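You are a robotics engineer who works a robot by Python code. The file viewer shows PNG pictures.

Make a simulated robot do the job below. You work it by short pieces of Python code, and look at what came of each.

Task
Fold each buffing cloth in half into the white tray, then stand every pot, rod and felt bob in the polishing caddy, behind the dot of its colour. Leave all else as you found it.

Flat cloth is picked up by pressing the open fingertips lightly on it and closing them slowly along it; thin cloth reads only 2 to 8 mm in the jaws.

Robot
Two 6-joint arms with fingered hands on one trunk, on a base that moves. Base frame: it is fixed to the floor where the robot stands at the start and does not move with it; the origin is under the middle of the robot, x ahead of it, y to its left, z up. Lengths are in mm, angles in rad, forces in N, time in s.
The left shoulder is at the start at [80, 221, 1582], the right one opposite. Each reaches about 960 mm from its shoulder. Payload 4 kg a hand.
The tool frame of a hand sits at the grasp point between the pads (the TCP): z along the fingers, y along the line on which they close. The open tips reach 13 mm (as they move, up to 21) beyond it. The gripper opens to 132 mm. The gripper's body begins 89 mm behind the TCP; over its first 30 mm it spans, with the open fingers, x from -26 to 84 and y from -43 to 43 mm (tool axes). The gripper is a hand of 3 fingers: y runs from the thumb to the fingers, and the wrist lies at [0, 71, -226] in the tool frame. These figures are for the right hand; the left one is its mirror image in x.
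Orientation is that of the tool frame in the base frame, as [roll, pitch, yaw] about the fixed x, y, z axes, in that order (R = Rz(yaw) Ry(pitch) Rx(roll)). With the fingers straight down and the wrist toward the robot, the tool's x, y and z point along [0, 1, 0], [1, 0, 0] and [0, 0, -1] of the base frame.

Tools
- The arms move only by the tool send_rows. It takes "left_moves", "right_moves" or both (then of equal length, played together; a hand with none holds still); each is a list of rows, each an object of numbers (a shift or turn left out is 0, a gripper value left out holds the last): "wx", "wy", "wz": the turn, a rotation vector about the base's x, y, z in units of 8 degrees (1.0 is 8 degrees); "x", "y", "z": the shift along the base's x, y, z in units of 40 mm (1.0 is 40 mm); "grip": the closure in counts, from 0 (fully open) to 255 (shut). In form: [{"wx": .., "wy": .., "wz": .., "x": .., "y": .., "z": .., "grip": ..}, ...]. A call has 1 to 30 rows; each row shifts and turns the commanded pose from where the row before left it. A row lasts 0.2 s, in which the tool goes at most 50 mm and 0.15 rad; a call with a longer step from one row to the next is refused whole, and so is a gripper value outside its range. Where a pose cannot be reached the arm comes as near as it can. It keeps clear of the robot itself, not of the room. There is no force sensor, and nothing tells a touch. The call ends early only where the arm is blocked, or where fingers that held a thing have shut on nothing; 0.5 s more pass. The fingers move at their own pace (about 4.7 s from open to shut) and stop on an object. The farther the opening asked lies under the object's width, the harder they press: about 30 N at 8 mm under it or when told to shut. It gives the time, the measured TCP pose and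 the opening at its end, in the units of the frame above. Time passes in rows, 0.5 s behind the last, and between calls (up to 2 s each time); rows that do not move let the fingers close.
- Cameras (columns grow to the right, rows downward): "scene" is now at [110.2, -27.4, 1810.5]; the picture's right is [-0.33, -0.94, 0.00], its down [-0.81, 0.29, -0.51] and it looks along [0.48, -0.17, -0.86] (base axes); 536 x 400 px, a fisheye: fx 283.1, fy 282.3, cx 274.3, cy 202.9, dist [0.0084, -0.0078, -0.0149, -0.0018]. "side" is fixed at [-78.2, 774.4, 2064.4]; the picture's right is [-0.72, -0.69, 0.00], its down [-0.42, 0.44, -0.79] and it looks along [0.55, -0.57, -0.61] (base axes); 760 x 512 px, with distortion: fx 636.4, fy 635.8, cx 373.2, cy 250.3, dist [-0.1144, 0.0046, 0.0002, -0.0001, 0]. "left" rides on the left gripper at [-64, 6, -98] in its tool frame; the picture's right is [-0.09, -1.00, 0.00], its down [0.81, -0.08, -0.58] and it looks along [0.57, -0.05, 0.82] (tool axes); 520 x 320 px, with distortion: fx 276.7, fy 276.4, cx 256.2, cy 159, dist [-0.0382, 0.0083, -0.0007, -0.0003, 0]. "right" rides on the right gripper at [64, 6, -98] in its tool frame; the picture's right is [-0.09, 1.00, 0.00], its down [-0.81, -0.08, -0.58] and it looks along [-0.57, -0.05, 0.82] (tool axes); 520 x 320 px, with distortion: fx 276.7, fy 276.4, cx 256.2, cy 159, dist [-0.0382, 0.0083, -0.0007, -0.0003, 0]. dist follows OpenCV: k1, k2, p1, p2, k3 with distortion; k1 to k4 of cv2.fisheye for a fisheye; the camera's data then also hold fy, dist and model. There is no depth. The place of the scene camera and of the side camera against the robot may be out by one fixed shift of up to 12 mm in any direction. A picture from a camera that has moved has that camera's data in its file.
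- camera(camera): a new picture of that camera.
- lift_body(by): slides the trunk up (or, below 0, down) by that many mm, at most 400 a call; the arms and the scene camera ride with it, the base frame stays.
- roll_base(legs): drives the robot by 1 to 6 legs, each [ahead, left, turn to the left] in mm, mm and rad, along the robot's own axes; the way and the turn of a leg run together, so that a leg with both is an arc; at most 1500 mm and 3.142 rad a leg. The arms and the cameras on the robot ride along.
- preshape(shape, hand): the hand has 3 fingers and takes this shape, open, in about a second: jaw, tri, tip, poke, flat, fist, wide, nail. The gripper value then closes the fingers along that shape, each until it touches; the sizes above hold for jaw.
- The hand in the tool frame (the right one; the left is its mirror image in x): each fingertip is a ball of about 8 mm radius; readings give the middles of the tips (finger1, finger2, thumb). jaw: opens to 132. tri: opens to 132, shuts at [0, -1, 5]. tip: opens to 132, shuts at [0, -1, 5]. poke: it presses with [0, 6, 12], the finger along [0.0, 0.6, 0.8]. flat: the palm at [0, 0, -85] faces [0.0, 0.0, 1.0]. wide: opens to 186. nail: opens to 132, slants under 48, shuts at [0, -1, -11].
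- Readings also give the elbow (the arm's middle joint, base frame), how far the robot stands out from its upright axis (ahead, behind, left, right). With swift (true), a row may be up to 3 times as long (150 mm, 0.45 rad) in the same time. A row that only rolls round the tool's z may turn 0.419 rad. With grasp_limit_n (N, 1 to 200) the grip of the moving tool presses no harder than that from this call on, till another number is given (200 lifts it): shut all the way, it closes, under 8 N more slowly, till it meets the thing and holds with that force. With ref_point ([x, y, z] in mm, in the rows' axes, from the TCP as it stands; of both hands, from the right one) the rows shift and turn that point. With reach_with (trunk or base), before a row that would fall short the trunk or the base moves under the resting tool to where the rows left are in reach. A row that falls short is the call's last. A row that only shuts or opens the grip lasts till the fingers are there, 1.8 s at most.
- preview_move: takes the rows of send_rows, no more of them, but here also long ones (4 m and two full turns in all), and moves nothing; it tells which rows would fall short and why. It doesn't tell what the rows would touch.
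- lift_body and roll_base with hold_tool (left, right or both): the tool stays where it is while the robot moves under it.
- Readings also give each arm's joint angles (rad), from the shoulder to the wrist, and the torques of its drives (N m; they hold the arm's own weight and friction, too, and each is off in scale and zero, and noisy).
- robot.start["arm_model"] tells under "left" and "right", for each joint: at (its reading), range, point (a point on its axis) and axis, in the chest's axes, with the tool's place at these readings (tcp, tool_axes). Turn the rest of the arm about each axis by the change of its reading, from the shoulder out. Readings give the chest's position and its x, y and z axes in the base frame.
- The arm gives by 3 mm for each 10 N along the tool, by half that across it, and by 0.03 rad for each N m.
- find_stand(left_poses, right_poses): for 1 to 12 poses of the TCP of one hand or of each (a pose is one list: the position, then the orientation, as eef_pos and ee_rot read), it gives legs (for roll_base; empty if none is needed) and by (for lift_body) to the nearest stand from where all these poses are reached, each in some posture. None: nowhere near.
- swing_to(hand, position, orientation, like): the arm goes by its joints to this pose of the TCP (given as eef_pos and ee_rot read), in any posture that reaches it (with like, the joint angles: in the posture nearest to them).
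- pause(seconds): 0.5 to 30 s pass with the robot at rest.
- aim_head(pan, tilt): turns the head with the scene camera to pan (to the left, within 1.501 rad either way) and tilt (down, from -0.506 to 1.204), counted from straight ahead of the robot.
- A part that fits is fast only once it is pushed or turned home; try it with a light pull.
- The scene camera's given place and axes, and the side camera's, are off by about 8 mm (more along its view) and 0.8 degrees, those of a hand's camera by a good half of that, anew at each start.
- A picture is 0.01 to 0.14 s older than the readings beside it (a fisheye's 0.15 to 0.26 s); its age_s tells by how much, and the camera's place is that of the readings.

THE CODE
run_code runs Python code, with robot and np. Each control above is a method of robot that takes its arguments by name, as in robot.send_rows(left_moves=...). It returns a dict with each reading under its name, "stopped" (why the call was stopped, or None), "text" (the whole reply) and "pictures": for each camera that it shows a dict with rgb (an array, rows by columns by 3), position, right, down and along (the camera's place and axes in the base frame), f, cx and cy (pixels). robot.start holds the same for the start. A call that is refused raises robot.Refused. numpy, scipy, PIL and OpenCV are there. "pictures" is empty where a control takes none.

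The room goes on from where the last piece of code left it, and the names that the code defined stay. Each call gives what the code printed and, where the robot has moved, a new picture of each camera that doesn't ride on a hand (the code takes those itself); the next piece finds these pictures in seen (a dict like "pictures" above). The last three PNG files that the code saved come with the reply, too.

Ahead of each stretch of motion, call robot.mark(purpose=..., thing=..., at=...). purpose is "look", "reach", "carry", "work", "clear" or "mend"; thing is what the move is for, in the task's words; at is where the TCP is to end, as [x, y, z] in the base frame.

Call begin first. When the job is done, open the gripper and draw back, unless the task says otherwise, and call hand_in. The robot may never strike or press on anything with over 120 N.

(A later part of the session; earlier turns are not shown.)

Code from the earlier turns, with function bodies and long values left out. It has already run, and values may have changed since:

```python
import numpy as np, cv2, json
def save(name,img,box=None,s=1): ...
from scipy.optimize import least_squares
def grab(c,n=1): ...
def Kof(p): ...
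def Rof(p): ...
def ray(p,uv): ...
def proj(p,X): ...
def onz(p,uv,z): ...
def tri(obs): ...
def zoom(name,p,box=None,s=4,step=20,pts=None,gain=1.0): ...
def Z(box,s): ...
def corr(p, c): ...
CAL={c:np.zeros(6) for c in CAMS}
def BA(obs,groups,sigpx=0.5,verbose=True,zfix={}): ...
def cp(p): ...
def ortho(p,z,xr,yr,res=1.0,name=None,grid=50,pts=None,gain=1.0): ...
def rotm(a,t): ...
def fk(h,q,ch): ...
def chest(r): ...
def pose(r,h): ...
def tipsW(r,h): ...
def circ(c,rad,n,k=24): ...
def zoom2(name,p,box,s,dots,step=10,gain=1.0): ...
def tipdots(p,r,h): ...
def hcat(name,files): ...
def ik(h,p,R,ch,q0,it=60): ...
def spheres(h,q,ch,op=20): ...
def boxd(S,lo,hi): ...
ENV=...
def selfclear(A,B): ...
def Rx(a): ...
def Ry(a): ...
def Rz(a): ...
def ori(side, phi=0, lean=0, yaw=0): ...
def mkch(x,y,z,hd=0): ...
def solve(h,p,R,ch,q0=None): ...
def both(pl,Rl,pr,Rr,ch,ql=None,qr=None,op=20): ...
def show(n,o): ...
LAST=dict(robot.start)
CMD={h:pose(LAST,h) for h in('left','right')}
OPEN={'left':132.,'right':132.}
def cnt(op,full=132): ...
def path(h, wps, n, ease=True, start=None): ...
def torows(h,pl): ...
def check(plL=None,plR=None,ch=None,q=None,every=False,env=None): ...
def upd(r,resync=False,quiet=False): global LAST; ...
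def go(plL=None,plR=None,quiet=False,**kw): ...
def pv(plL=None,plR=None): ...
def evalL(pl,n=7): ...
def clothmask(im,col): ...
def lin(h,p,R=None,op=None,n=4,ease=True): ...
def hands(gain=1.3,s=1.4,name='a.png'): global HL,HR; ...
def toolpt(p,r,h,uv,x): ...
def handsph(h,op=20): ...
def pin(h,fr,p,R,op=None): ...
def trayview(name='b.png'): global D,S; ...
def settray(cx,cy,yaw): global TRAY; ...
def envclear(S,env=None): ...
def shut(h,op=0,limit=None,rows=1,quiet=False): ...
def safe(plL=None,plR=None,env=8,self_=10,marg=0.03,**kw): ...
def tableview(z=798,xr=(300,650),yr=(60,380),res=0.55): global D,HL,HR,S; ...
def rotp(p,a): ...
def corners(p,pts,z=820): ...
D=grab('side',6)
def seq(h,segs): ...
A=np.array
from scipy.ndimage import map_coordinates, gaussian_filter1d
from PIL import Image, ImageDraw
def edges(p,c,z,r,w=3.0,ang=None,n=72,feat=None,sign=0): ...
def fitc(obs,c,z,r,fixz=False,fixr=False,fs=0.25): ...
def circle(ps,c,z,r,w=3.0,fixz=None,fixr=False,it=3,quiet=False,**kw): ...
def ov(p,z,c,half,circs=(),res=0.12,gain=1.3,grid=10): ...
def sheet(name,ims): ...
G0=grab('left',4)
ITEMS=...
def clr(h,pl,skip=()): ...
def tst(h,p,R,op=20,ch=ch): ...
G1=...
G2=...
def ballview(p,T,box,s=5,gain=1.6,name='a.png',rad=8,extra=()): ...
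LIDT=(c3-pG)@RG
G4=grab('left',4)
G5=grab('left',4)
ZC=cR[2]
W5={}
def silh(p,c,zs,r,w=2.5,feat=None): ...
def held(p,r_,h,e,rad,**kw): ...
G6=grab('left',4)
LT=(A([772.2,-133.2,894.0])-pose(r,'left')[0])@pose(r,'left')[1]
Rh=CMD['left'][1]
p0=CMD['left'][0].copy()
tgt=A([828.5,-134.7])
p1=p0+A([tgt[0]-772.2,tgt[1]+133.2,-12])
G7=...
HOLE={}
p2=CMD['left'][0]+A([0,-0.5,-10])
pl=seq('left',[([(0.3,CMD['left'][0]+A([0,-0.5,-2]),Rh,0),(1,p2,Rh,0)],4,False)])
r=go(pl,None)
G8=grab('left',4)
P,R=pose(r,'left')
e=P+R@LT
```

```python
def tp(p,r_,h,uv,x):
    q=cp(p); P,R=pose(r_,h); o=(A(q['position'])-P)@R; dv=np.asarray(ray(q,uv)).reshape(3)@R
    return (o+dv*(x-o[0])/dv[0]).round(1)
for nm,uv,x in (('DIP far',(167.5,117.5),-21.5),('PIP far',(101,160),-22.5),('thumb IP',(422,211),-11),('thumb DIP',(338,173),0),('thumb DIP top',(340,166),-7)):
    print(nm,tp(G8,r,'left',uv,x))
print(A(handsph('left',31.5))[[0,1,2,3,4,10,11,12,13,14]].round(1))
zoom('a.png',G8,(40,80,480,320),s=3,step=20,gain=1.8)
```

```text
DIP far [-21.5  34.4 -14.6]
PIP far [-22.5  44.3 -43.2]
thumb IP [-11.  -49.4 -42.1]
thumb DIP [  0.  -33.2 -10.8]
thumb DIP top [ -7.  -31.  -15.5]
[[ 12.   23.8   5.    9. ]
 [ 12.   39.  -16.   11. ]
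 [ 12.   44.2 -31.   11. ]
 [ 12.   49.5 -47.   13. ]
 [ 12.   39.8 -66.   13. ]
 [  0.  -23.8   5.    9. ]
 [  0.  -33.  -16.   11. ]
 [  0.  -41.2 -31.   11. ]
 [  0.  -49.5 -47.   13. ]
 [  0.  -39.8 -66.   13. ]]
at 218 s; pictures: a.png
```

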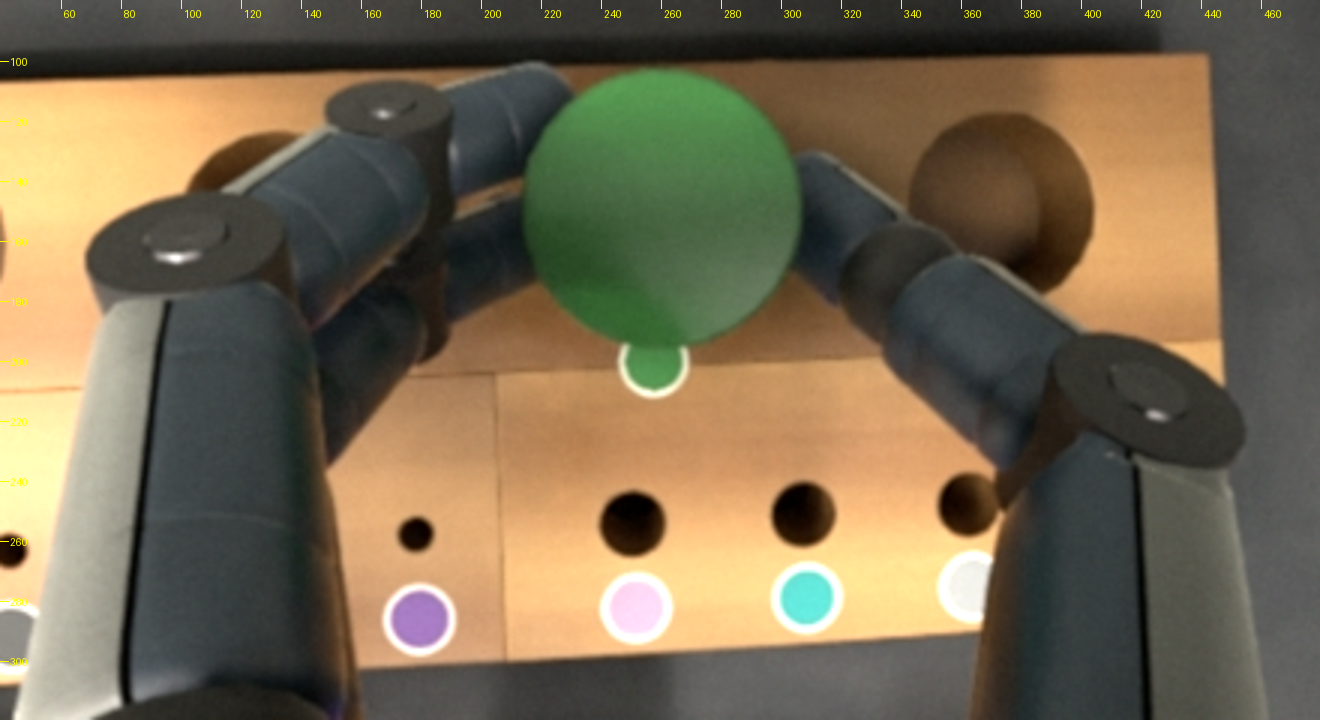

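```python
def handsph(h,op=20):
    t=op/2+8; dip=27+(t-13)*0.76; pip=40+(t-13)*0.45; S_=[]
    for x in (12,-12):
        S_+=[[x,t,5,8.5],[x,(t+dip)/2,-4.5,8.3],[x,dip,-14,9],[x,(dip+pip)/2,-28.5,9.5],[x,pip,-43,12],[x,pip-7,-66,13]]
    S_+=[[0,-t,4,8.5],[0,-(t+dip)/2,-4.5,8.3],[0,-dip,-13,8.7],[0,-(dip+pip+5)/2,-28,9.5],[0,-pip-5,-42,12],[0,-pip+3,-66,13]]
    return A(S_,float)
_hs_new=handsph
OLD=A([[0,0,-115,45],[0,10,-145,46],[0,28,-174,44],[-66,6,-108,22],[-45,6,-125,18]],float)
def handsph(h,op=20):
    o=OLD.copy()
    if h=='right': o[:,0]*=-1
    return np.vstack([_hs_new(h,op),o])
def hold(h,n): return [(CMD[h][0].copy(),CMD[h][1].copy(),OPEN[h])]*n
p3=CMD['left'][0]+A([0,-0.3,-14.3])
pl=seq('left',[([(1,p3,Rh,0)],3)])
r=go(pl,None,quiet=True)
G9=grab('left',3); P,R=pose(r,'left'); e=P+R@LT; print('lid by kinematics',e.round(2)); circle(G9,e,e[2],18.6)
ITEMS['pgreen']=[828.7,-135,18.7,857]
robot.mark(purpose="clear",thing="green pot",at=[590,190,925])
plL=seq('left',[([(1,p3,Rh,45)],2,False),([(0.2,p3+A([-14,2,26]),ori(1,38,0,-8),46),(0.45,A([765,-95,912]),ori(1,44,0,-8),46),(0.75,A([665,60,930]),ori(1,45,0,-5),40),(1,A([590,190,925]),ori(1,45,0,0),36)],15)])
print(safe(plL,None),clr('left',plL,['pgreen']),clr('left',plL[1:]))
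```

```text
left noise 4.56483726709767
lid by kinematics [ 829.27 -134.52  860.3 ]
circle [ 829.29 -134.65  860.3 ] d 37.3 e 0.07 0.99 72
{'eL': (2, 'caddy', 'row', 0), 'eR': (145, 'tab', 'row', 0), 'self': (111, 28, 16, 'row', 5), 'mL': (0.34, 'row', 16), 'mR': (0.14, 'row', 0), 'dq': (0.19, 10)} steps [(56, 0.033)]
NOT RUN
False (33.1, 'rpink', 'sph', 0, 'row', 12) (3.5, 'pgreen', 'sph', 0, 'row', 0)
at 219 s; pictures: scene, side
```

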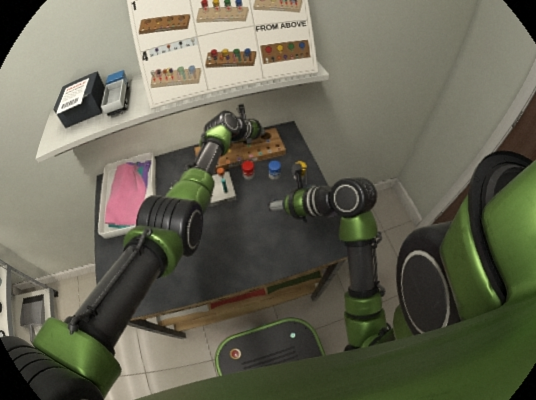

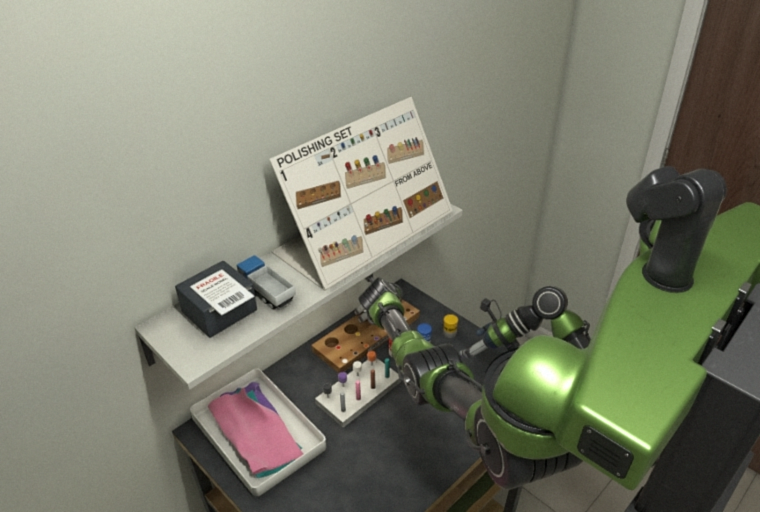

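```python
print(pose(LAST,'left')[0],CMD['left'][0],LAST['left_joint torques'])
ITEMS['pgreen']=[828.7,-135,18.7,860.5]
pa=CMD['left'][0]+A([0,0,3.0])
plL=seq('left',[([(1,pa,Rh,45)],2,False),([(0.22,pa+A([-13,2,24]),ori(1,38,0,-8),46),(0.45,A([765,-95,912]),ori(1,44,0,-8),46),(0.75,A([665,60,930]),ori(1,45,0,-5),40),(1,A([590,190,925]),ori(1,45,0,0),36)],18)])
RQ=ori(-1,36,0,0)
plR=hold('right',10)+seq('right',[([(0.6,A([610,-120,915]),ori(-1,39,0,0),58),(1,A([664,-102,886]),ori(-1,39,0,0),56)],10)])
print(clr('left',plL,['pgreen']),clr('left',plL[1:]),clr('right',plR))
if safe(plL,plR,env=3):
    r=go(plL,plR)
    hands(1.2)
```

```text
[ 828.1 -134.7  848.2] [ 827.3 -135.7  845.6] [-0.65, 26.04, -1.03, 6.54, 0.28, 0.22, -0.03]
(32.2, 'rpink', 'sph', 0, 'row', 14) (3.5, 'pgreen', 'sph', 0, 'row', 0) (25.5, 'pblue', 'sph', 6, 'row', 19)
{'eL': (4, 'caddy', 'row', 0), 'eR': (63, 'rackb', 'row', 19), 'self': (83, 16, 16, 'row', 14), 'mL': (0.34, 'row', 19), 'mR': (0.14, 'row', 0), 'dq': (0.17, 8)} steps [(47, 0.031), (23, 0.004)]
left [590.7 190.7 924.6] err [ 0.7  0.7 -0.4] [-0.  -0.1 -0. ] open 35.5 [[-12.4, 27.1, 5.8], [11.9, 26.6, 5.3], [0.1, -27.4, 3.8]]
right [ 663.8 -100.1  886.4] err [-0.2  1.9  0.4] [-0.2  0.3 -0.1] open 57.0 [[11.9, 37.3, 5.1], [-11.7, 35.5, 5.0], [-0.7, -37.4, 3.9]]
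t 224.2 stopped None chest [54.9, 32.9, 1328.7] base [52.1, 35.3, 0.002]
at 224 s; pictures: scene, side, a.png
```

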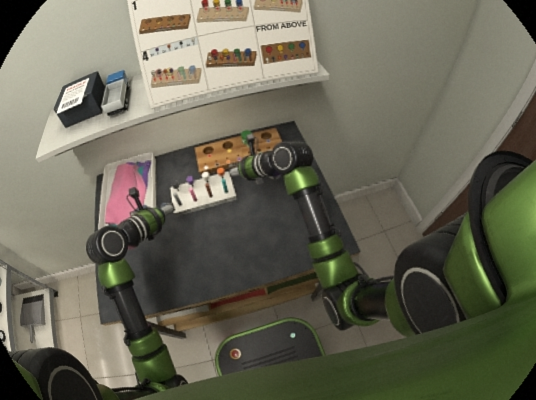

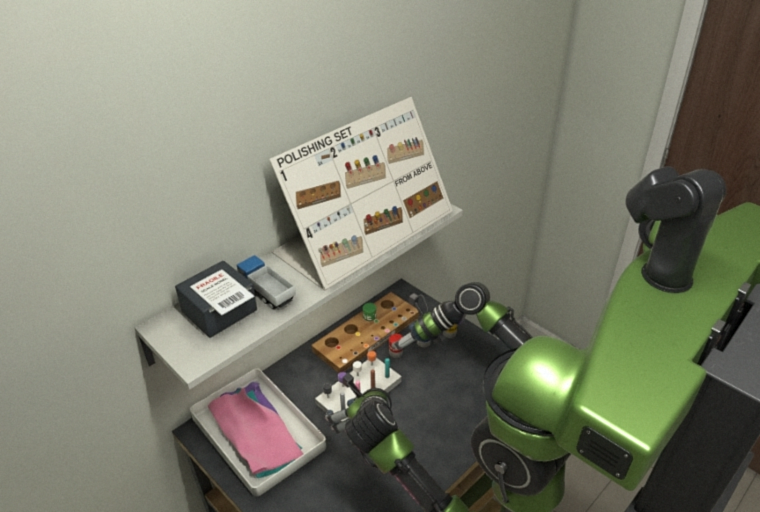

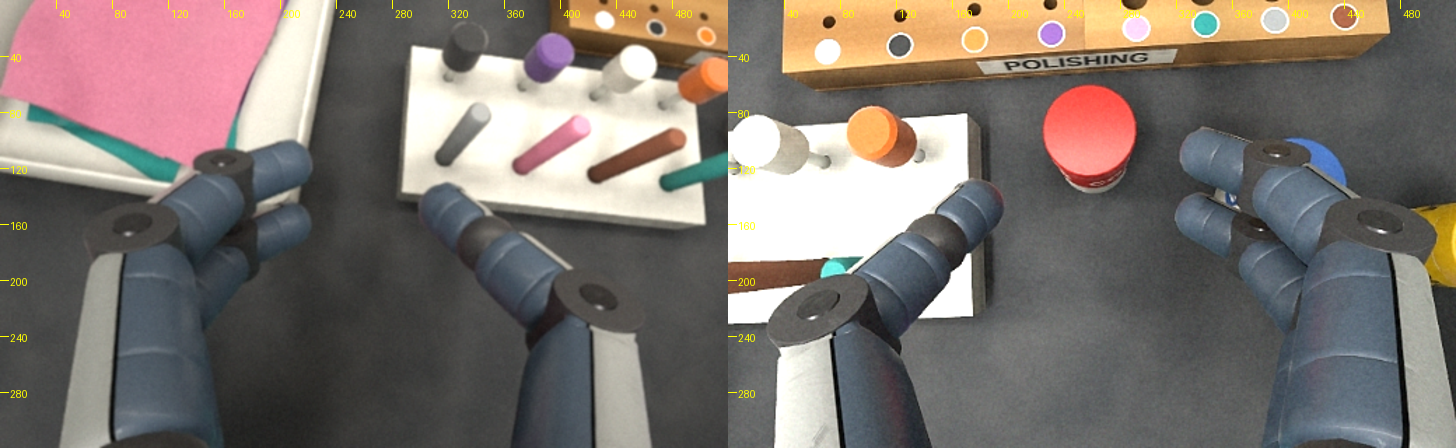

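```python
L1=grab('left',4); R1=grab('right',4)
g=onz(cp(R1),(259,93),851.1)[0]; cr,rr=circle(R1,g,851.1,18.6)
HOLE['white']=A([775.6,26.7,ZC]); HOLE['black']=A([774.6,-11.25,ZC]); HOLE['orange']=A([773.4,-49.2,ZC]); HOLE['brown']=A([767.95,-227.4,ZC])
for nm in ('white','black','orange','purple'):
    print(nm,HOLE[nm].round(2),end=' '); circle(R1,HOLE[nm],ZC,3.1,w=3)
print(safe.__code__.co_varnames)
```

```text
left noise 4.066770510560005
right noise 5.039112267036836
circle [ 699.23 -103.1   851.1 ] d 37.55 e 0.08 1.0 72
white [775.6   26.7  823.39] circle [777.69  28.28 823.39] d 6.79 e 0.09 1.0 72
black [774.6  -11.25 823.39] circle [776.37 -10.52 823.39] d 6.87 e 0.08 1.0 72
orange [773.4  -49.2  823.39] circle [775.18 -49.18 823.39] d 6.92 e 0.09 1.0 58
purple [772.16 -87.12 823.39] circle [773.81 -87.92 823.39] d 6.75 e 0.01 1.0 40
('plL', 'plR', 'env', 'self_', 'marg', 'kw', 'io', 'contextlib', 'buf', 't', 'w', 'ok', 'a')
at 224 s; pictures: none, as the robot has not moved
```

```python
cols=['white','black','orange','purple','pink','teal','grey','brown']
u_=A([HOLE['brown'][0]-HOLE['white'][0],HOLE['brown'][1]-HOLE['white'][1],0]); u_/=np.linalg.norm(u_); v_=A([-u_[1],u_[0],0])
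print(u_,v_)
LM={}
for k in cols:
    LM['h'+k]=[HOLE[k].copy(),3.12 if k in cols[:4] else 6.25]
    LM['d'+k]=[HOLE[k]-v_*(16.2),6.9]
for k in W5: LM['w'+k]=[W5[k][0].copy(),19.0]; LM['d'+k+'W']=[W5[k][0]-v_*27.3,6.9]
def lmview(p,names,z=ZC,c=(790,-95),half=(85,175),res=0.3,gain=1.2):
    return ov(p,z,c,half,[tuple(LM[k][0])+(LM[k][1],) for k in names],res=res,gain=gain,grid=20)
ims=[lmview(p,LM) for p in (G5,G7)]
o=Image.new('RGB',(ims[0].width,2*ims[0].height)); o.paste(ims[0],(0,0)); o.paste(ims[1],(0,ims[0].height)); o.save('a.png')
lmview(R1,LM).save('b.png')
```

```text
[-0.03009262 -0.99954711  0.        ] [ 0.99954711 -0.03009262  0.        ]
at 224 s; pictures: a.png, b.png
```

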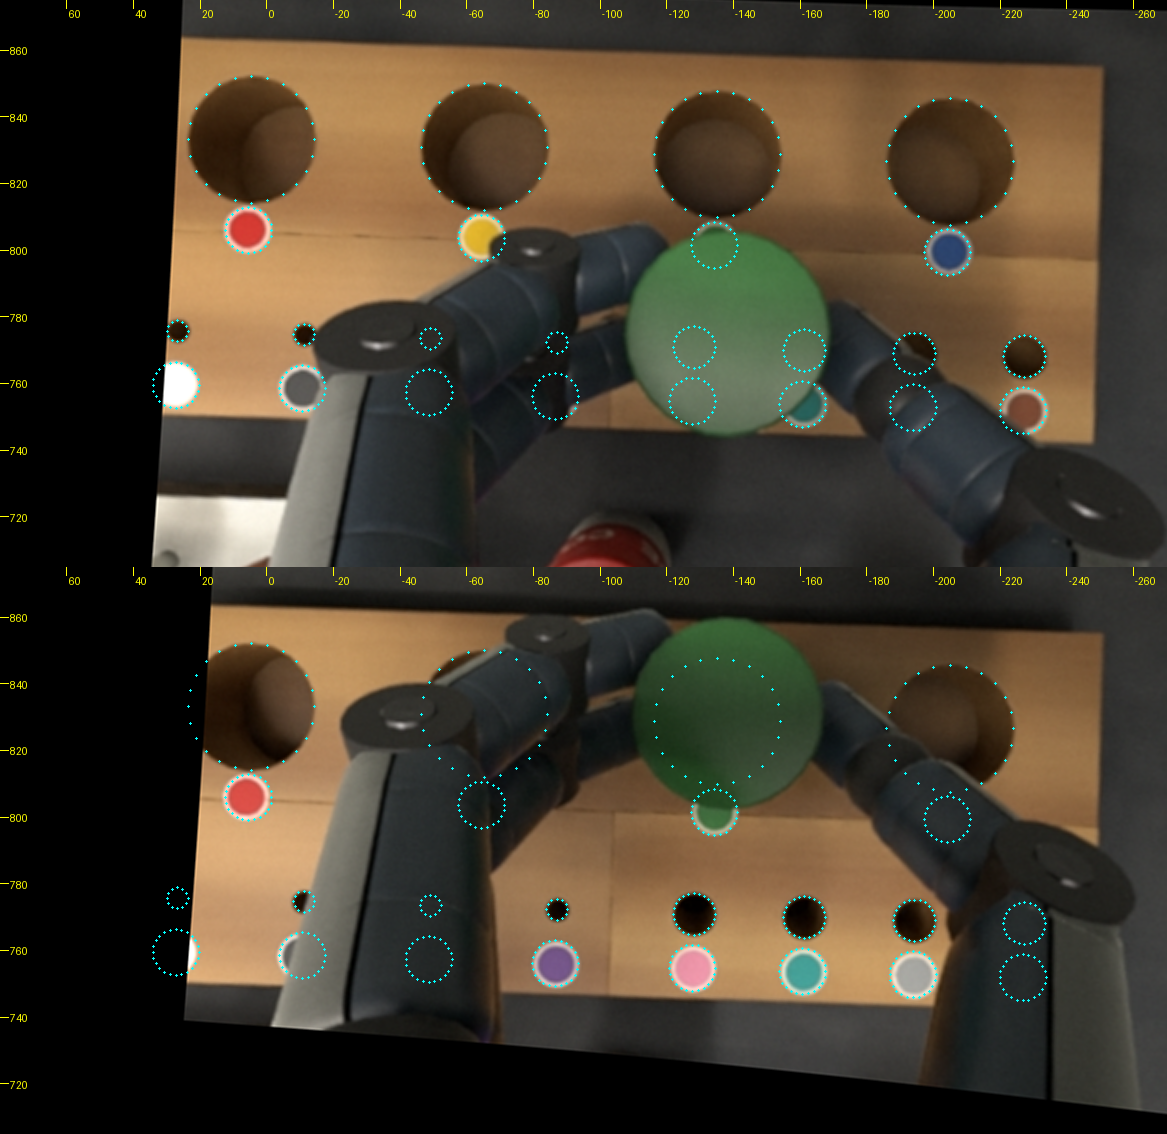

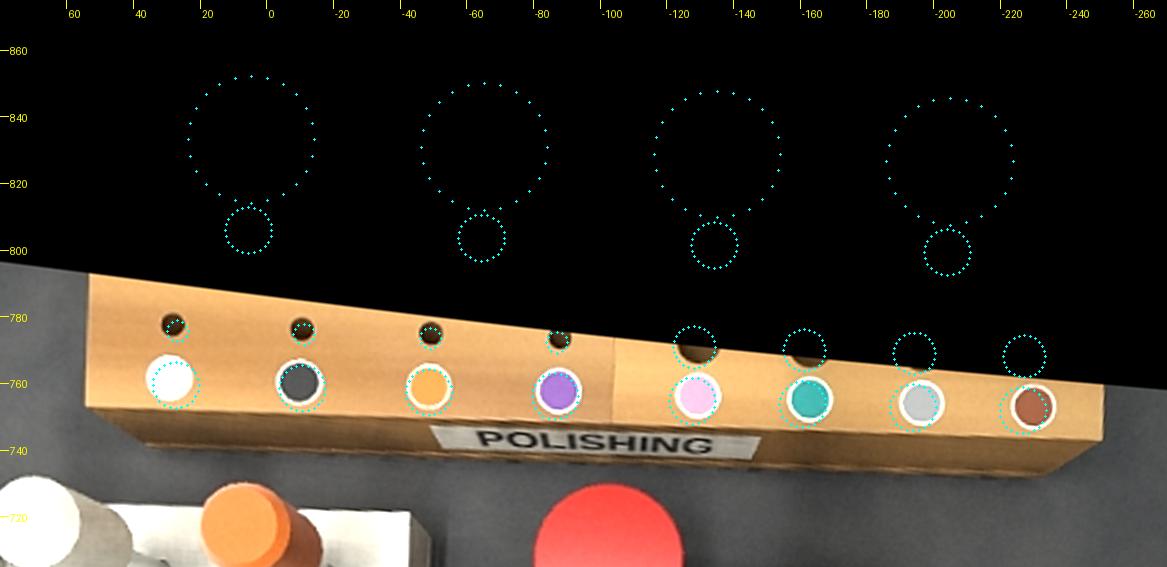

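```python
import dis
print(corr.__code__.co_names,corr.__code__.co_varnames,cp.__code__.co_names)
# what does corr do?
t=dict(R1); a=corr(t,A([1,0,0,0,0,0.])); print(A(a['position'])-A(t['position']), t['right'],t['down'],t['along'])
a=corr(t,A([0,0,0,0.01,0,0.])); print(A(a['along'])-A(t['along']),A(a['right'])-A(t['right']))
zoom('a.png',L1,(270,0,520,170),s=5,step=20,gain=1.1)
zoom('b.png',R1,(0,50,200,240),s=5,step=20,gain=0.9)
```

```text
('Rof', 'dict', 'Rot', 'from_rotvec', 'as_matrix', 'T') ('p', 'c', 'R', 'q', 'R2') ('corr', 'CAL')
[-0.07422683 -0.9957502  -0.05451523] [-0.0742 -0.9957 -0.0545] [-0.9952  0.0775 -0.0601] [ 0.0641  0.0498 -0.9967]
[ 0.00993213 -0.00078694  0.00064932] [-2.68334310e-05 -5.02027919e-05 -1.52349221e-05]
at 224 s; pictures: a.png, b.png
```

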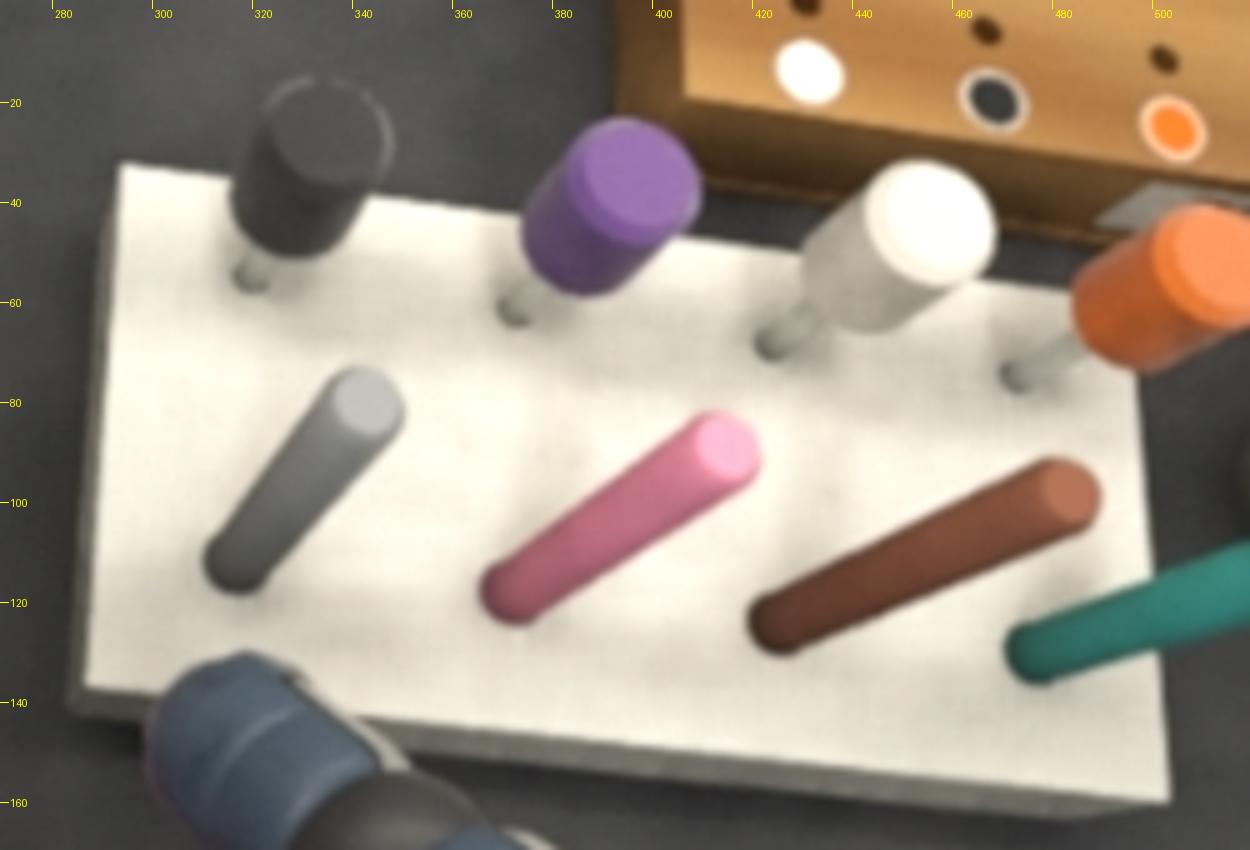

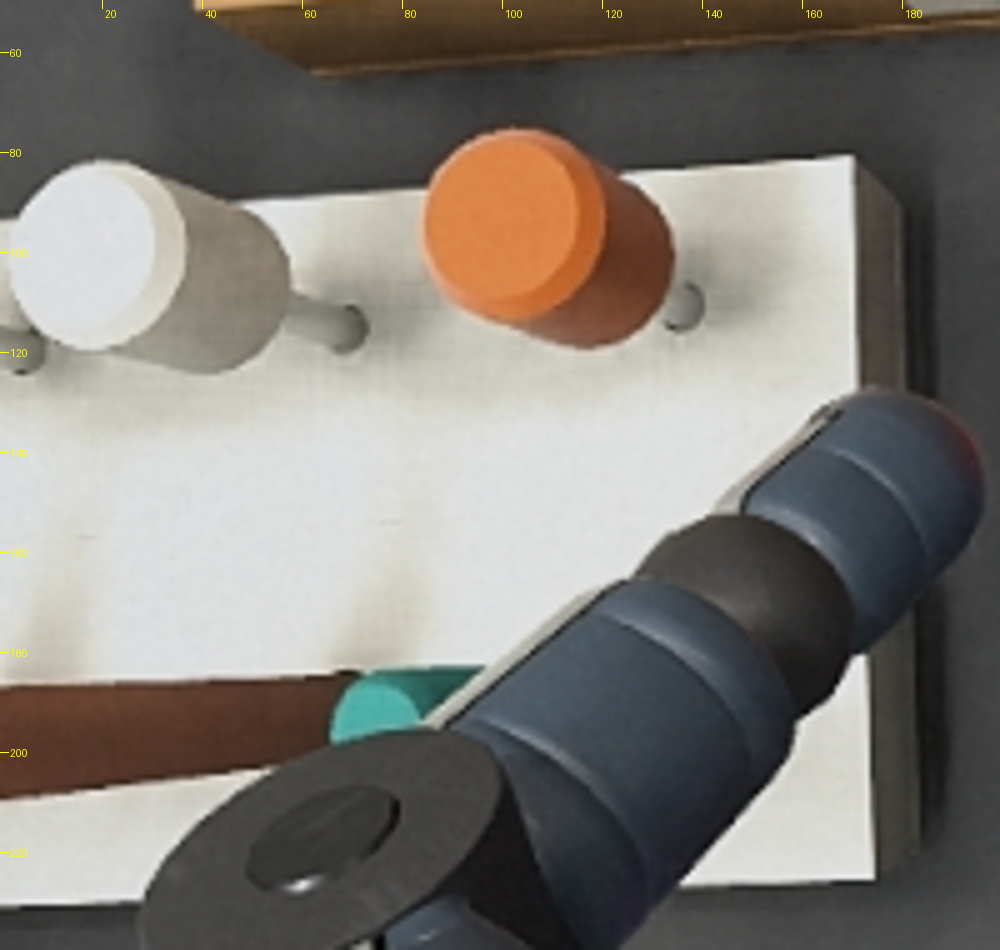

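```python
fmin=lambda im: im.min(2)
fsum=lambda im: im.mean(2)
print('orange'); co,ro=circle([G4,G5,L1],(706,-15),858,8,w=1.5,it=2)
print('purple'); cpu,rpu=circle([G4,L1],(708,86),858,8,w=1.5,it=2)
print('red'); crl,_=circle(G5,(699,-103),851.1,18.6)
sheet('a.png',[ov(p,858,c,18,[(c[0],c[1],c[2],r0)],res=0.12,gain=1.1) for p,c,r0 in ((G4,co,ro),(G5,co,ro),(L1,co,ro),(R1,co,ro))])
sheet('b.png',[ov(p,858,c,18,[(c[0],c[1],c[2],r0)],res=0.12,gain=1.1) for p,c,r0 in ((G4,cpu,rpu),(L1,cpu,rpu))]+[ov(G5,851.1,crl,25,[tuple(crl)+(18.6,)],res=0.16)])
```

```text
orange
   view 0 [705.75 -15.5 ] d 18.32 e 0.22 0.65 72
   view 1 [705.83 -13.59] d 15.76 e 0.33 0.6 72
   view 2 [705.37 -16.86] d 17.89 e 0.13 0.77 44
circle [705.76 -15.4  858.29] d 17.94 e 0.48 0.47 188
purple
   view 0 [707.22  86.81] d 17.29 e 0.32 0.58 71
   view 1 [708.53  85.23] d 18.07 e 0.12 0.71 72
circle [707.71  86.14 859.08] d 18.1 e 0.3 0.58 143
red
circle [ 698.19 -102.25  851.1 ] d 36.92 e 0.09 0.96 57
at 224 s; pictures: a.png, b.png
```

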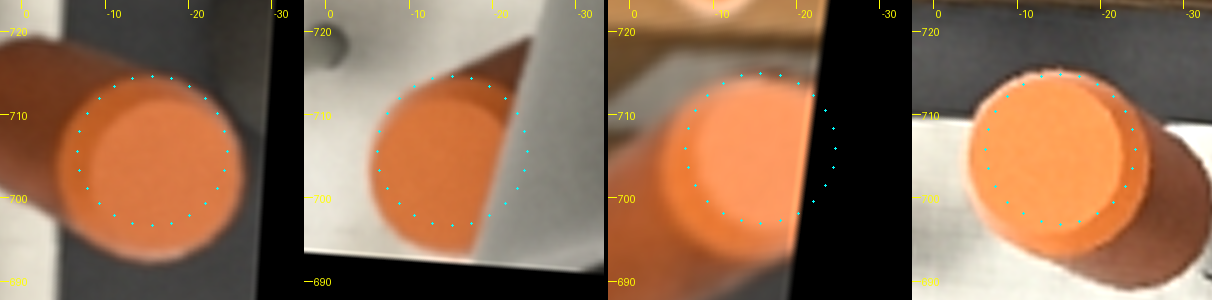

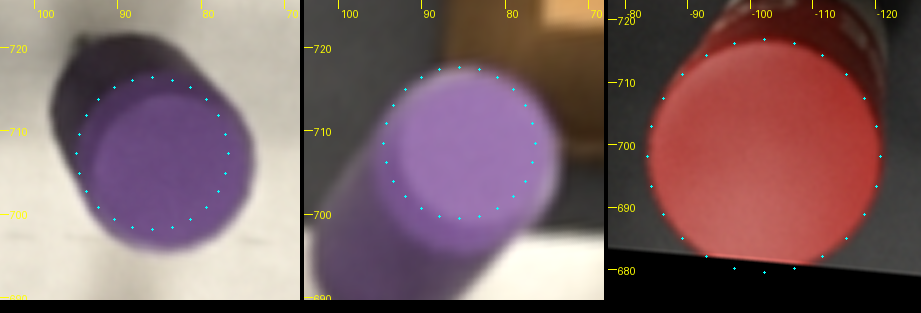

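```python
def meas(p,c,r0,w=1.0,pre=None,**kw):
    """pixel of a circle's centre, or None if not cleanly seen"""
    try:
        c0=A(c,float)
        if pre: c0,_=circle(p,c0,c0[2],r0,w=pre,quiet=True,it=2,fixr=True,**kw)
        uv,st=edges(p,c0,c0[2],r0,w+0.4,**kw)
        if len(uv)<62: return None
        cc,rr,e,fr=fitc([(p,uv)],c0,c0[2],r0,True)
        uv,st=edges(p,cc,c0[2],rr,w,**kw)
        cc,rr,e,fr=fitc([(p,uv)],cc,c0[2],rr,True)
        if len(uv)<62 or fr<0.88 or abs(rr-r0)>0.06*r0+0.3: return None
        return np.asarray(proj(cp(p),cc[None])).reshape(2),cc,rr
    except Exception as ex: return None
def lmobs(p,names=None,pre=None):
    out={}
    for k in (names or LM):
        c,r0=LM[k]; kw=dict(feat=fmin,sign=-1) if k[0]=='d' else dict(feat=fsum,sign=1)
        uv=np.asarray(proj(cp(p),c[None])).reshape(2)
        if not(3<uv[0]<517 and 3<uv[1]<317): continue
        m=meas(p,c,r0,pre=pre,**kw)
        if m is not None: out[k]=m
    return out
acc={}
for nm,p in (('G1',G1),('G2',G2),('G4',G4),('G5',G5),('G7',G7),('G8',G8),('G9',G9),('L1',L1)):
    ob=lmobs(p); print(nm,{k:(v[1]-LM[k][0])[:2].round(1).tolist() for k,v in ob.items()})
    if nm!='L1':
        for k,v in ob.items(): acc.setdefault(k,[]).append(v[1])
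ob=lmobs(R1,pre=3.5); print({k:((v[1]-LM[k][0])[:2].round(1).tolist(),round(v[2],2)) for k,v in ob.items()})
co,ro=circle([G4,L1,G5],(704,-15),857.5,11,w=1.2,it=2,fixr=True); print(meas(R1,A([704,-15,co[2]]),11))
```

```text
G1 {'hblack': [0.1, -0.2], 'horange': [0.1, -0.3], 'dorange': [0.1, -0.8], 'wred': [0.1, 0.4], 'dredW': [0.5, -0.1]}
G2 {'hblack': [-0.3, -0.2], 'dblack': [-0.4, -0.7], 'wred': [-0.2, 0.4], 'dredW': [0.0, -0.2]}
G4 {'hwhite': [0.0, -0.1], 'dwhite': [0.1, -0.3], 'hblack': [-0.2, -0.1], 'dblack': [-0.1, -0.5], 'horange': [-0.2, -0.1], 'dorange': [-0.0, -0.6], 'wred': [-0.4, 0.5], 'dredW': [0.2, 0.0], 'dyellowW': [0.2, -0.1]}
G5 {'hblack': [0.1, 0.0], 'dblack': [0.2, 0.2], 'hbrown': [0.0, -0.0], 'dbrown': [0.1, -0.4], 'wred': [0.0, 0.0], 'dredW': [0.5, 0.5], 'wyellow': [-0.0, -0.0], 'dyellowW': [0.5, 0.1], 'wgreen': [0.0, -0.0], 'wblue': [-0.0, 0.0], 'dblueW': [0.5, -0.4]}
G7 {'hpurple': [-0.0, 0.0], 'dpurple': [-0.1, -0.1], 'hpink': [0.0, -0.0], 'dpink': [-0.1, -0.1], 'hteal': [-0.0, -0.0], 'dteal': [-0.0, -0.2], 'hgrey': [0.0, 0.0], 'dgrey': [-0.1, -0.3], 'dredW': [0.3, 0.9]}
G8 {'hblack': [-0.1, 0.2], 'dblack': [-0.1, 0.6], 'hpurple': [-0.0, -0.0], 'dpurple': [-0.1, -0.0], 'hpink': [-0.0, 0.0], 'dpink': [-0.0, -0.1], 'hteal': [0.0, 0.0], 'dteal': [-0.1, -0.1], 'hgrey': [-0.0, 0.1], 'dgreenW': [0.1, 0.0]}
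G9 {'hblack': [-0.1, 0.1], 'dblack': [-0.2, 0.5], 'hpurple': [-0.0, -0.1], 'dpurple': [-0.1, -0.1], 'hpink': [0.0, -0.0], 'dpink': [-0.1, -0.2], 'hteal': [0.0, -0.1], 'dteal': [-0.0, -0.2], 'dgreenW': [0.2, -0.0]}
L1 {'dwhite': [1.1, -0.1], 'hblack': [0.2, 0.3], 'dblack': [0.7, -0.2], 'horange': [0.2, 0.4], 'dorange': [0.9, -0.2]}
{'hwhite': ([2.1, 1.6], np.float64(3.4)), 'dwhite': ([2.3, 2.1], np.float64(6.83)), 'hblack': ([1.8, 0.7], np.float64(3.44)), 'dblack': ([2.0, 1.0], np.float64(7.03)), 'dorange': ([1.9, 0.1], np.float64(6.88)), 'dpurple': ([1.9, -0.9], np.float64(6.91)), 'dpink': ([1.8, -1.5], np.float64(6.83)), 'dteal': ([1.7, -2.0], np.float64(6.87)), 'dgrey': ([1.6, -2.5], np.float64(6.81))}
   view 0 [703.3  -15.86] d 22 e 0.14 0.96 72
   view 1 [703.96 -15.4 ] d 22 e 0.09 0.96 46
   view 2 [703.35 -15.77] d 22 e 0.12 0.72 61
circle [703.45 -15.74 857.63] d 22.0 e 0.16 0.75 179
None
at 224 s; pictures: none, as the robot has not moved
```

```python
for k in cols: LM['d'+k][0]=HOLE[k]-v_*16.2+A([0,-0.05,0.6])
for k in W5: LM['d'+k+'W'][0]=W5[k][0]-v_*27.0+A([0,0.05,0.6])
ob=lmobs(R1,pre=3.5)
cR1,_=circle(R1,(705,-15),857.6,11,w=1.5,it=3); 
RO=[(R1,LM[k][0],v[0],1.0) for k,v in ob.items()]
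RO+=[(R1,A([698.2,-102.25,851.1]),np.asarray(proj(cp(R1),cr[None])).reshape(2),1.0),(R1,co,np.asarray(proj(cp(R1),cR1[None])).reshape(2),0.7)]
def calib(RO,cam,c0=None,sp=4.0,sr=0.008):
    def f(c):
        e=[w*(np.asarray(proj(corr(p,c),X[None])).reshape(2)-uv)/0.3 for p,X,uv,w in RO]
        return np.r_[np.concatenate(e),c[:3]/sp,c[3:]/sr]
    s_=least_squares(f,CAL[cam] if c0 is None else c0,x_scale=[1,1,1,.01,.01,.01])
    J=s_.jac; sd=np.sqrt(np.diag(np.linalg.inv(J.T@J)))
    print('cal',s_.x[:3].round(2),np.degrees(s_.x[3:]).round(2),'sd',sd[:3].round(2),np.degrees(sd[3:]).round(2),'rms px',round(float(np.sqrt(np.mean(f(s_.x)[:-6]**2))*0.3),2))
    return s_.x
CAL_R0=CAL['right'].copy()
CAL['right']=calib(RO,'right')
cr,rr=circle(R1,cr,851.1,18.6)
r=LAST; ballview(R1,tipsW(r,'right'),(140,80,400,210),s=4,gain=1.2)
```

```text
circle [704.43 -14.47 857.6 ] d 22.4 e 0.11 0.81 72
cal [-0.16  1.54  0.86] [ 0.22  0.29 -0.05] sd [0.37 0.49 0.33] [0.16 0.09 0.06] rms px 0.15
circle [ 698.34 -102.15  851.1 ] d 36.79 e 0.01 1.0 72
at 224 s; pictures: a.png
```

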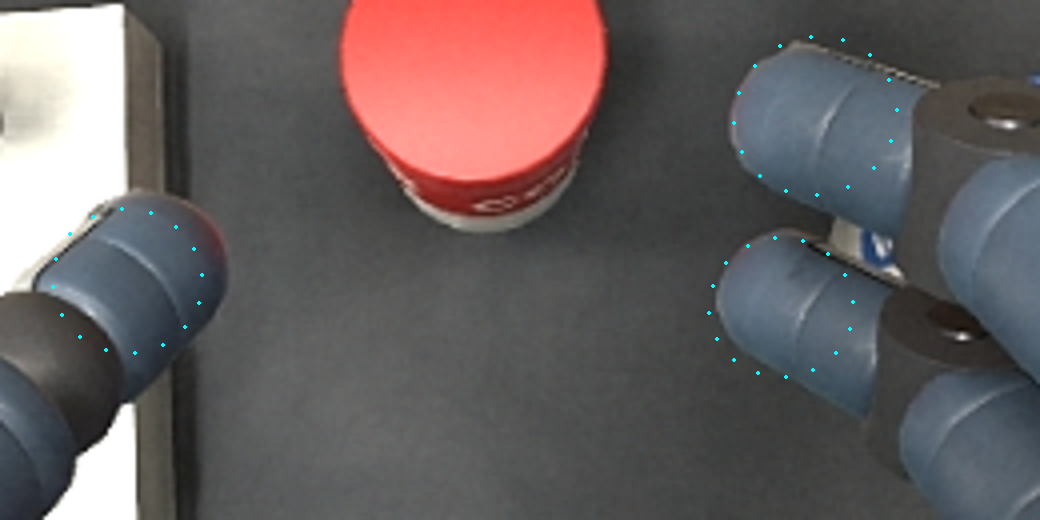

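```python
def err(h): return pose(LAST,h)[0]-CMD[h][0]
ITEMS['pred']=[698.3,-102.2,18.7,851]
ITEMS['borange']=[703.5,-15.7,11,860]
robot.mark(purpose="reach",thing="red pot",at=[696,-102,839])
pg=A([696.3,-101.6,839])-err('right')*[0,1,0]
pl=seq('right',[([(0.6,pg+A([-10,0,16]),ori(-1,37,0,0),52),(1,pg,RQ,45)],6)])
print(clr('right',pl,['pred']),clr('right',pl))
if safe(None,pl):
    r=go(None,pl)
    R2=grab('right',3)
    c,rr=circle([R1,R2],cr,851.1,18.5)
    P,R=pose(r,'right'); print('lid in tool',((c-P)@R).round(2),'lid-TCP',(c-P).round(2))
    ballview(R2,tipsW(r,'right'),(140,80,400,210),s=4,gain=1.2)
```

```text
(5.2, 'pblue', 'sph', 9, 'row', 5) (2.0, 'pred', 'sph', 12, 'row', 5)
{'eL': (72, 'trayN', 'row', 0), 'eR': (26, 'caddy', 'row', 5), 'self': (182, 16, 17, 'row', 0), 'mL': (0.34, 'row', 0), 'mR': (0.67, 'row', 0), 'dq': (0.05, 0)} steps [(12, 0.012)]
left [590.7 190.7 924.4] err [ 0.7  0.7 -0.6] [-0.  -0.1 -0. ] open 35.5 [[-12.4, 27.1, 5.8], [11.9, 26.6, 5.3], [0.1, -27.4, 3.8]]
right [ 696.2 -102.   839.4] err [-0.1  1.5  0.4] [-0.  -0.4 -0.1] open 45.0 [[11.5, 30.6, 4.9], [-12.2, 29.8, 4.5], [0.2, -32.4, 3.6]]
t 226.1 stopped None chest [55.0, 32.9, 1328.7] base [52.1, 35.3, 0.002]
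right noise 5.401430459676002
   view 0 [ 698.34 -102.15] d 36.79 e 0.01 1.0 72
   view 1 [ 697.97 -102.24] d 36.73 e 0.08 1.0 72
circle [ 697.85 -102.26  852.57] d 36.32 e 0.07 0.99 144
lid in tool [ 9.14  0.26 -9.62] lid-TCP [ 1.65 -0.26 13.17]
at 226 s; pictures: scene, side, a.png
```

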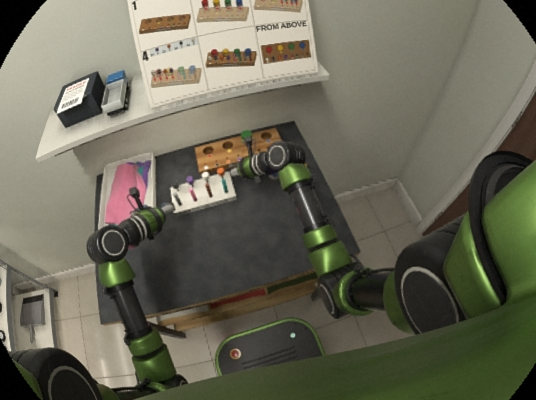

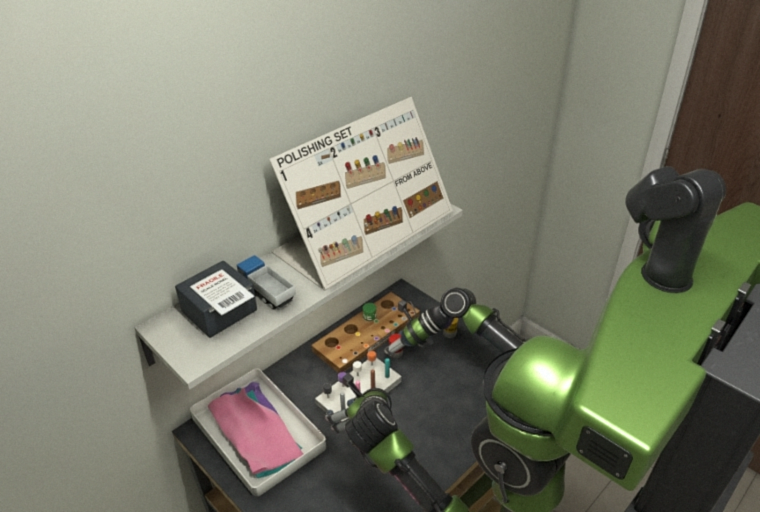

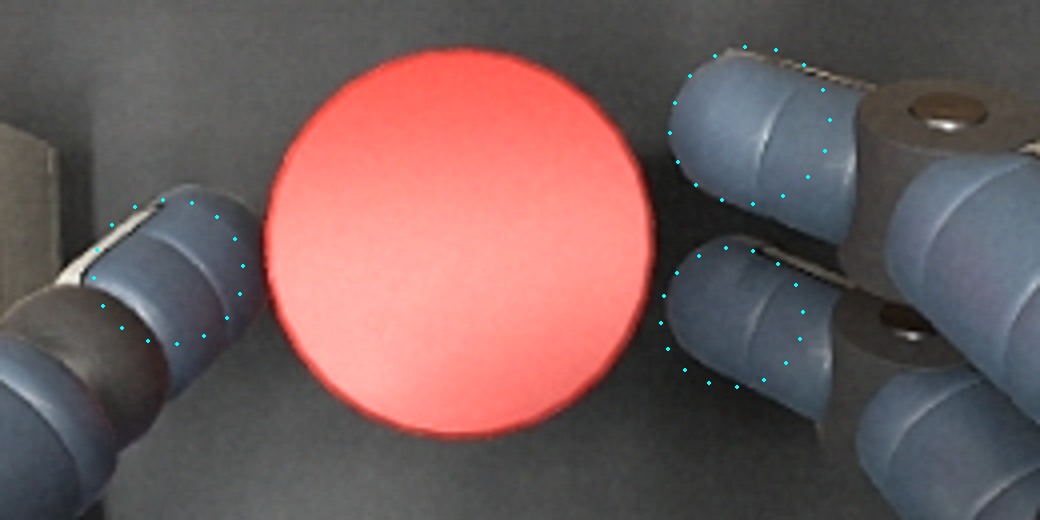

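```python
pg=CMD['right'][0]+A([0,0.7,0])
r=go(None,[(pg,RQ,38),(pg,RQ,30)],grasp_limit_n=12,quiet=True)
r=shut('right',0,12)
R3=grab('right',3)
c3,rr=circle(R3,(698,-102.2),851.1,18.4)
P,R=pose(r,'right'); LT=(c3-P)@R; SH=c3[:2]-A([697.97,-102.24]); print('lid in tool',LT.round(2),'shift',SH.round(2))
robot.mark(purpose="carry",thing="red pot",at=[831,5,848])
e=err('right')
pl=seq('right',[([(0.3,pg+A([3,0,36]),RQ,0),(0.62,A([752,-68,884]),RQ,0),(1,A([772,3,881]),RQ,0)],11)])
def potclr(pl,LT,skip,rad=18.6,H=54):
    best=(1e9,)
    for i,(p,R,op) in enumerate(pl):
        c=p+R@LT
        for k,(x,y,rr,zt) in ITEMS.items():
            if k in skip: continue
            dd=np.hypot(max(np.hypot(c[0]-x,c[1]-y)-rr-rad,0),max(c[2]-H-zt,0))
            if dd<best[0]: best=(round(float(dd),1),k,i)
        for k in ('caddy','rackb'):
            lo,hi=ENV[k]; dxy=np.hypot(max(lo[0]-c[0],c[0]-hi[0],0),max(lo[1]-c[1],c[1]-hi[1],0))
            dd=np.hypot(max(dxy-rad,0),max(c[2]-H-hi[2],0))
            if dd<best[0]: best=(round(float(dd),1),k,i)
    return best
print(clr('right',pl,['pred']),potclr(pl,LT,['pred']))
ok=safe(None,pl)
```

```text
left [590.7 190.8 924.4] err [ 0.7  0.8 -0.6] [-0.  -0.1 -0. ] open 35.5 [[-12.4, 27.1, 5.8], [11.9, 26.6, 5.3], [0.1, -27.4, 3.8]]
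right [ 695.8 -101.6  839.2] err [-0.5  1.2  0.2] [-0.  -0.4 -0.1] open 31.8 [[12.0, 22.0, 5.1], [-12.2, 23.3, 5.0], [0.6, -22.5, 2.5]]
t 229.3 stopped None chest [54.9, 33.0, 1328.7] base [52.1, 35.3, 0.002]
right noise 5.346998725065736
circle [ 696.8  -103.96  851.1 ] d 36.82 e 0.09 1.0 72
lid in tool [ 7.87  2.37 -8.98] shift [-1.17 -1.72]
(20.6, 'pblue', 'sph', 10, 'row', 0) (14.7, 'caddy', 4)
{'eL': (72, 'trayN', 'row', 0), 'eR': (31, 'caddy', 'row', 0), 'self': (140, 16, 19, 'row', 10), 'mL': (0.34, 'row', 0), 'mR': (0.65, 'row', 3), 'dq': (0.09, 5)} steps [(29, 0.0)]
at 229 s; pictures: scene, side
```

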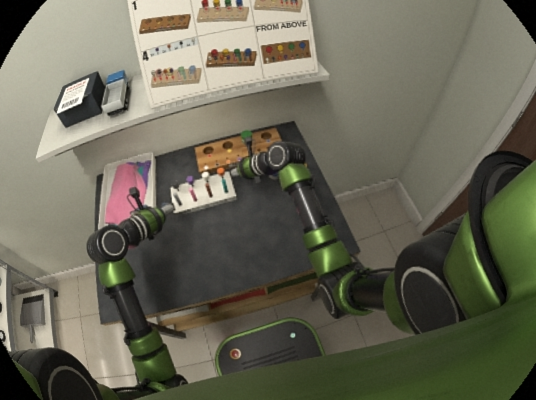

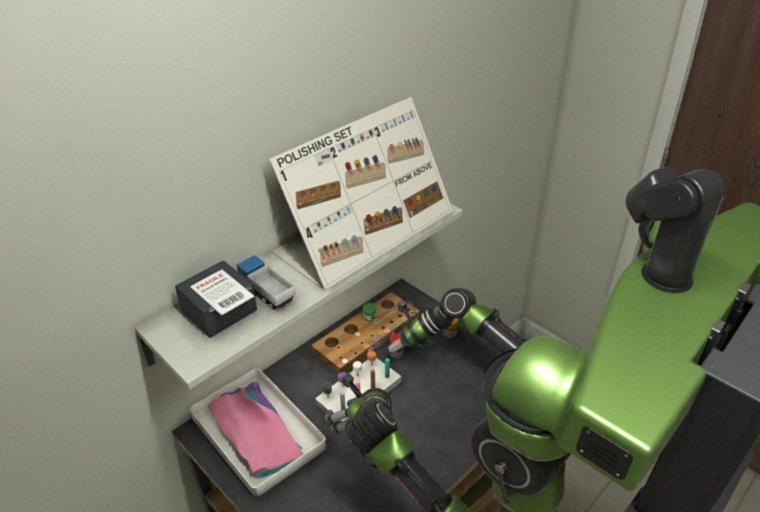

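```python
D2=grab('side',16)
def crop(p,box,s=16,gain=1.3):
    im=np.clip(np.asarray(p['rgb'],float)*gain,0,255).astype(np.uint8)[box[1]:box[3],box[0]:box[2]]
    return Image.fromarray(im).resize((im.shape[1]*s,im.shape[0]*s),Image.BICUBIC)
sheet('a.png',[crop(D,(378,326,414,364)),crop(D2,(378,326,414,364))])
for v in range(347,359):
    a=np.asarray(D['rgb'],float)[v,384:408].mean(1); b=np.asarray(D2['rgb'],float)[v,384:408].mean(1)
    print(v,a.round(0).astype(int)); print('   ',b.round(0).astype(int))
```

```text
side noise 2.338962991756173
347 [50 49 48 45 48 70 94 95 81 70 72 73 62 66 66 64 63 75 67 59 55 56 54 53]
    [ 46  47  53  65  88 136 156 155 149 137 125 125 130 128 120 110  95  76
  60  43  21  16  17  19]
348 [ 53  52  52  49  48  70  91 116 119 103  75  76  76  62  52  52  65  77
  59  53  54  56  55  53]
    [ 50  52  56  60  81 137 150 143 129 119 124 130 127 118 105  88  66  51
  43  29  19  18  18  19]
349 [ 54  54  52  49  52  76  68  80  99 111 101 114 114  81  55  49  54  61
  55  54  55  55  55  54]
    [ 51  52  54  55  78 133 136 124 121 127 128 122 112  97  79  55  35  32
  32  25  20  19  19  20]
350 [55 54 52 50 56 84 77 60 74 97 94 97 91 65 50 47 47 57 65 58 55 55 55 54]
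    [ 52  51  50  51  68 110 116 118 125 125 116 103  86  66  49  30  22  31
  41  34  22  19  20  20]
351 [58 55 53 53 58 84 94 76 63 64 62 60 58 52 54 58 65 74 75 59 53 53 53 52]
    [ 54  51  49  50  55  73  95 106 110 105  90  71  52  38  31  29  35  46
  54  37  22  20  21  21]
352 [58 55 54 55 59 77 90 90 86 82 74 66 64 70 78 81 83 85 75 55 51 52 52 53]
    [54 51 49 47 50 54 65 73 80 81 71 59 52 50 49 50 52 56 54 33 21 22 23 24]
353 [58 56 55 55 58 70 82 86 92 96 95 93 92 95 96 90 84 79 68 53 51 53 53 54]
    [53 50 48 44 45 50 54 60 64 67 67 68 67 67 65 61 57 55 50 30 23 25 26 26]
354 [60 57 55 56 57 62 72 74 83 90 92 92 93 93 90 82 76 73 61 51 52 55 55 56]
    [52 49 46 41 39 45 53 68 69 66 66 67 68 67 63 58 53 51 44 29 27 28 29 29]
355 [61 59 58 57 54 55 63 69 77 84 85 82 82 82 81 74 69 66 53 49 53 55 57 58]
    [52 50 48 42 37 36 47 69 68 66 66 65 65 63 59 53 49 46 37 29 30 31 33 34]
356 [61 59 58 55 53 51 53 60 67 76 76 72 70 73 74 68 60 55 48 50 54 56 57 59]
    [51 49 45 39 35 35 39 52 57 60 63 63 61 59 55 50 44 39 32 31 33 35 36 37]
357 [59 58 60 60 56 50 50 52 58 67 69 65 64 64 63 59 56 54 50 52 57 59 61 63]
    [50 48 49 46 41 34 35 37 40 47 53 54 53 52 49 44 39 34 32 33 36 37 38 39]
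358 [ 60  75  96 100  90  63  51  51  53  58  59  59  60  58  53  54  56  55
  55  56  59  62  63  65]
    [52 68 89 92 83 49 35 36 36 38 41 42 41 41 39 39 39 36 35 36 37 38 39 41]
at 229 s; pictures: a.png
```

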